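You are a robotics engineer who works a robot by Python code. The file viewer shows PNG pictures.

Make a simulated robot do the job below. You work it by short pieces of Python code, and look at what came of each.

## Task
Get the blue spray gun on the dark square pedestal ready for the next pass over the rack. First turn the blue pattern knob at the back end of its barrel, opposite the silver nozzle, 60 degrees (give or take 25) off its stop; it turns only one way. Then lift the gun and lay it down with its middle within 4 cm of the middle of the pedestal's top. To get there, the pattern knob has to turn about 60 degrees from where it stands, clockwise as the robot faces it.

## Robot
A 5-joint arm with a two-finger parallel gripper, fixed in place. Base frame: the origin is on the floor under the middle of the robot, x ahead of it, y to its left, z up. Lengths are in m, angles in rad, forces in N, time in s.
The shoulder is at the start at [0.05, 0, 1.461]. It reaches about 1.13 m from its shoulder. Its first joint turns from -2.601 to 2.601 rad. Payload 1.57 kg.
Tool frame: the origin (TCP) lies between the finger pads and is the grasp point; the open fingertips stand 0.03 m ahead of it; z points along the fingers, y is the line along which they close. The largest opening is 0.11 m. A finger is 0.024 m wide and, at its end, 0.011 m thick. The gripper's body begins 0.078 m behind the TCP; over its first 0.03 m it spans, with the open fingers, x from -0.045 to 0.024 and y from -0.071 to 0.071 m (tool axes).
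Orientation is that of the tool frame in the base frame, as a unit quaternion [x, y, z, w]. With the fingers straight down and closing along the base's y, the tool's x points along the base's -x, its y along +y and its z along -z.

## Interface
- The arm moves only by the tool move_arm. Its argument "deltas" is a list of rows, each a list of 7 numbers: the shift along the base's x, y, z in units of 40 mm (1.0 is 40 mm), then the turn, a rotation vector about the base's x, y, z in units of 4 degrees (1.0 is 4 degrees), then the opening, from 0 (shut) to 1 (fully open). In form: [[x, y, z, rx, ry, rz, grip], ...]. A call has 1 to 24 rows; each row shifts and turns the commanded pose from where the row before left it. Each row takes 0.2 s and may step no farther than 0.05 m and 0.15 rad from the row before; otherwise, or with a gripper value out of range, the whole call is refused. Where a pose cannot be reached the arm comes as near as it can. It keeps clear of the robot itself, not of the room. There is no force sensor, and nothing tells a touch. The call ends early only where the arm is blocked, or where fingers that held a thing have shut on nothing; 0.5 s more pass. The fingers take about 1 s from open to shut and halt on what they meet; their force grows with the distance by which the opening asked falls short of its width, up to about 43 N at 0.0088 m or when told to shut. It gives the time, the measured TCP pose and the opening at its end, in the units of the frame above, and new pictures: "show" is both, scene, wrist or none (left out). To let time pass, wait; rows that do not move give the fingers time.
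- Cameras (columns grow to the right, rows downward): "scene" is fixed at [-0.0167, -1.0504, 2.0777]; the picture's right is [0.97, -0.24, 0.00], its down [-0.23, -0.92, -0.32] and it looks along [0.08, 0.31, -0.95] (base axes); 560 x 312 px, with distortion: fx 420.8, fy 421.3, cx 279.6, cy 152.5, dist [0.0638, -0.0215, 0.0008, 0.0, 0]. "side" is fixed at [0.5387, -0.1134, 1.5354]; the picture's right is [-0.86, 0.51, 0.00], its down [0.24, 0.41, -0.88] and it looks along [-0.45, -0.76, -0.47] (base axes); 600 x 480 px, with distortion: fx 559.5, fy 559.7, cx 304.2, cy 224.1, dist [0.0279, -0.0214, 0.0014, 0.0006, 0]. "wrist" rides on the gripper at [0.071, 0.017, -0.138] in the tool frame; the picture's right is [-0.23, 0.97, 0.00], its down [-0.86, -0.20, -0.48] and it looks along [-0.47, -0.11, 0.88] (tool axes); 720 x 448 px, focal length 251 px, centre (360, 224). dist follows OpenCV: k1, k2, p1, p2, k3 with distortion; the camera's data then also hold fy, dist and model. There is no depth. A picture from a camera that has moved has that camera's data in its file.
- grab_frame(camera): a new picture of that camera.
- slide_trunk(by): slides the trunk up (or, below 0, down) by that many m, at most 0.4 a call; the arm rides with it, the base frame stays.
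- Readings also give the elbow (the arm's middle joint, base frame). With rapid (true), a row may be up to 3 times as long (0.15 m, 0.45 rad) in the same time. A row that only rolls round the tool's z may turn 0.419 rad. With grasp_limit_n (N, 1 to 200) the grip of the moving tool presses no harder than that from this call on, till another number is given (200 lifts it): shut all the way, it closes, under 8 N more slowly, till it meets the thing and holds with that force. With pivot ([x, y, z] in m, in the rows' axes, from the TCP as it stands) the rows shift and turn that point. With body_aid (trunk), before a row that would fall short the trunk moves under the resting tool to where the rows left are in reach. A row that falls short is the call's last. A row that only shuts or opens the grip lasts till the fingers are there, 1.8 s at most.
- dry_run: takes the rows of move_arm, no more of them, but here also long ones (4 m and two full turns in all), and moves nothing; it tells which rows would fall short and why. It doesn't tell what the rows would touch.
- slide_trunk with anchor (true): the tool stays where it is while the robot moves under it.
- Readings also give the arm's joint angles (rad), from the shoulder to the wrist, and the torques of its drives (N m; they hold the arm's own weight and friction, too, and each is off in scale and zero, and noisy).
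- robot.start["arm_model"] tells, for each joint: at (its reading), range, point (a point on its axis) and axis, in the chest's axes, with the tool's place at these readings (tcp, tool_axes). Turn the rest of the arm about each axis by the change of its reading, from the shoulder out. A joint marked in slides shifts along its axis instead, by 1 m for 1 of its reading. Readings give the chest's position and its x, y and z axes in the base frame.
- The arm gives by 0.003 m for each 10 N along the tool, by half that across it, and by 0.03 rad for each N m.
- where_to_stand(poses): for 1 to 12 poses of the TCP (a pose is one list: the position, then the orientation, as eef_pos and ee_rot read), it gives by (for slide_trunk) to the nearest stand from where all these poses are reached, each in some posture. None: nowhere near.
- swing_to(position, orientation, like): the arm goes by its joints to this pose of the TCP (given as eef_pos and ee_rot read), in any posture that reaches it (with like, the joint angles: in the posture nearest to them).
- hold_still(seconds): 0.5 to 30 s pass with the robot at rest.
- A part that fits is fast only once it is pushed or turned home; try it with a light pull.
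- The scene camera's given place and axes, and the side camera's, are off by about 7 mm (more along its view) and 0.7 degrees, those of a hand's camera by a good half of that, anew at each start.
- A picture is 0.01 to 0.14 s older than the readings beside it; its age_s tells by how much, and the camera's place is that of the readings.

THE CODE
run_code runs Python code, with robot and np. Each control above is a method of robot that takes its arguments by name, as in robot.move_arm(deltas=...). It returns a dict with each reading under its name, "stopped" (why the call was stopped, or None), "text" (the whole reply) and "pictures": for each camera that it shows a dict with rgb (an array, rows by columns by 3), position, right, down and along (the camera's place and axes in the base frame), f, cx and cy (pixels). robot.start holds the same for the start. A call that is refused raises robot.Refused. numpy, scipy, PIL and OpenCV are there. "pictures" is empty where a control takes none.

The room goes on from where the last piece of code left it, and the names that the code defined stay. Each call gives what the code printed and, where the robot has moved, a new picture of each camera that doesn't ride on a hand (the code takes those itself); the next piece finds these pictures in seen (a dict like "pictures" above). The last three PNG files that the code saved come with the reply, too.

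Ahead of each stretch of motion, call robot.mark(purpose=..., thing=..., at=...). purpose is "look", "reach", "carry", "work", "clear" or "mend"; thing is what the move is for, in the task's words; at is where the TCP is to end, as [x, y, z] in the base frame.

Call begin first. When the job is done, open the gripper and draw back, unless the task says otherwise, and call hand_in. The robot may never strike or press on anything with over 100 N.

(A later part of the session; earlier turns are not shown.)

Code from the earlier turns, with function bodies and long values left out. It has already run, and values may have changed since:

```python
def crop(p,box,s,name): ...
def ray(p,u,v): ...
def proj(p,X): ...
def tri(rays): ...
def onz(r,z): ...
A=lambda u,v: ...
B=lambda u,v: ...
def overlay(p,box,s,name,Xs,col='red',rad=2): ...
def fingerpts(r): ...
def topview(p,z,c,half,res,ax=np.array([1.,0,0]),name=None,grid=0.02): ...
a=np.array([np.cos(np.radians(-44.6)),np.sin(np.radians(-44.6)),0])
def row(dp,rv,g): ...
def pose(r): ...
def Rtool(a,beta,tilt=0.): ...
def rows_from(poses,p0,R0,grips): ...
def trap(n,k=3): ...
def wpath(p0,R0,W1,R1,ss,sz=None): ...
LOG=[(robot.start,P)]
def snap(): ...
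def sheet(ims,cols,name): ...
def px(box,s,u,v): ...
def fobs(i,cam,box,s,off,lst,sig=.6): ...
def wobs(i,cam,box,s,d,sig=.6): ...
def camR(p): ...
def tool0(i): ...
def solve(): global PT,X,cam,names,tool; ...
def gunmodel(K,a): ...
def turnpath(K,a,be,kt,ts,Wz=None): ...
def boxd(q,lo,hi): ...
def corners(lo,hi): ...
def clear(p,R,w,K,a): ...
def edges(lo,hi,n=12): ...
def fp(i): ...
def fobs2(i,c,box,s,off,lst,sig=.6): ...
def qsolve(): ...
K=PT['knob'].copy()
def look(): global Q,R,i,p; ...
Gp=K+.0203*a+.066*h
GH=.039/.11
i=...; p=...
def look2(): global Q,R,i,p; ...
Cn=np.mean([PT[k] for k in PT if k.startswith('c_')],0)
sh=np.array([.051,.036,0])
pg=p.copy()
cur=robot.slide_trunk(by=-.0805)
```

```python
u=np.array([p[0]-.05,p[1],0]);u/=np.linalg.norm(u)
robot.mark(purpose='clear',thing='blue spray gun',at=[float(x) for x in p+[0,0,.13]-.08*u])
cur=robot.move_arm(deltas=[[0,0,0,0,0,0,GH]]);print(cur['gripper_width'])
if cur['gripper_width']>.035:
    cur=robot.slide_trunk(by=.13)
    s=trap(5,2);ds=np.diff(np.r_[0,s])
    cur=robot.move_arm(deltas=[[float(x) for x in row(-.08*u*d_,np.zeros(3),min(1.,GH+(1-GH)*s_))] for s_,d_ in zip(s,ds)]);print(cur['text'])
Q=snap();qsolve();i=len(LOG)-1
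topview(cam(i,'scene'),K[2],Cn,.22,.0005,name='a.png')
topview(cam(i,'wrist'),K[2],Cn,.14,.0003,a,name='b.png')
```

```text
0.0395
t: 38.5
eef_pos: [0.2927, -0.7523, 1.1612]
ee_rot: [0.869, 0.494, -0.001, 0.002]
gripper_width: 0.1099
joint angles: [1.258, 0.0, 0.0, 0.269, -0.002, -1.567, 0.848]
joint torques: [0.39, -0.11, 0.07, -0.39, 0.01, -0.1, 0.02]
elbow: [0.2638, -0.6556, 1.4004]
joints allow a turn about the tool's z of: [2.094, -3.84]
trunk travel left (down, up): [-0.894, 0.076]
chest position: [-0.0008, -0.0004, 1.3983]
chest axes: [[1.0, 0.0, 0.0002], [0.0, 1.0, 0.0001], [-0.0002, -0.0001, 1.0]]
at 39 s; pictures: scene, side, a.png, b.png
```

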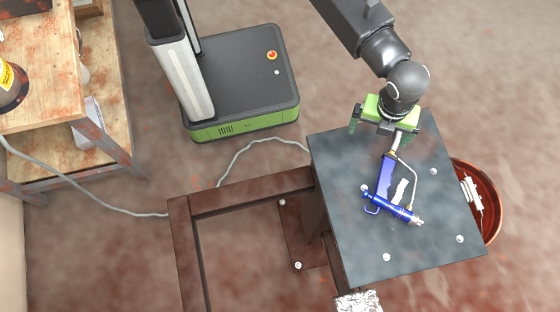

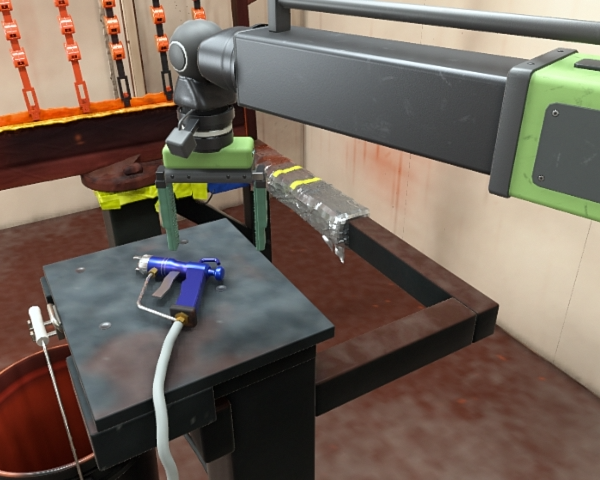

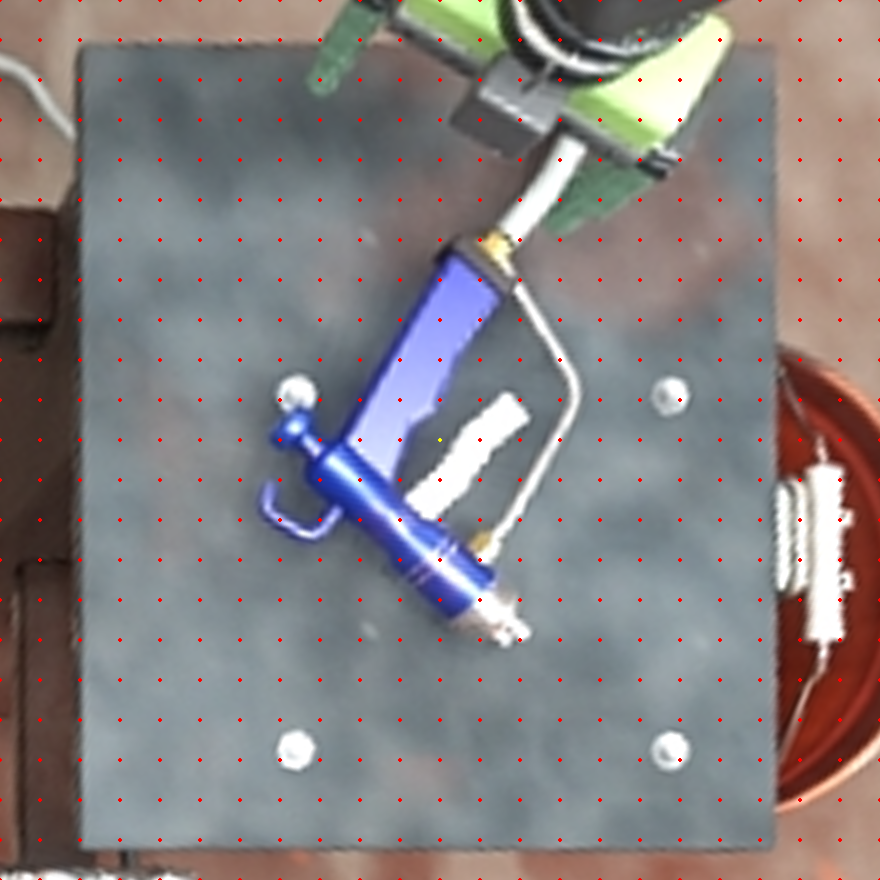

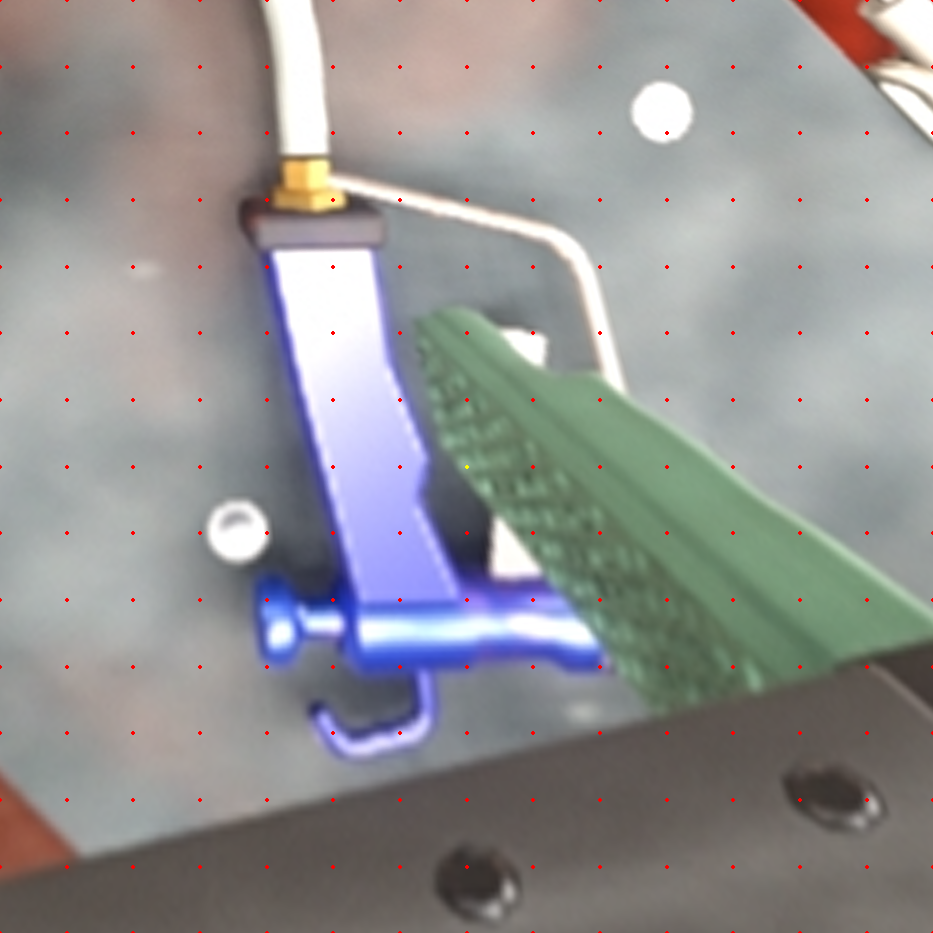

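Request:
hand_in()

```text
Handed in.
```

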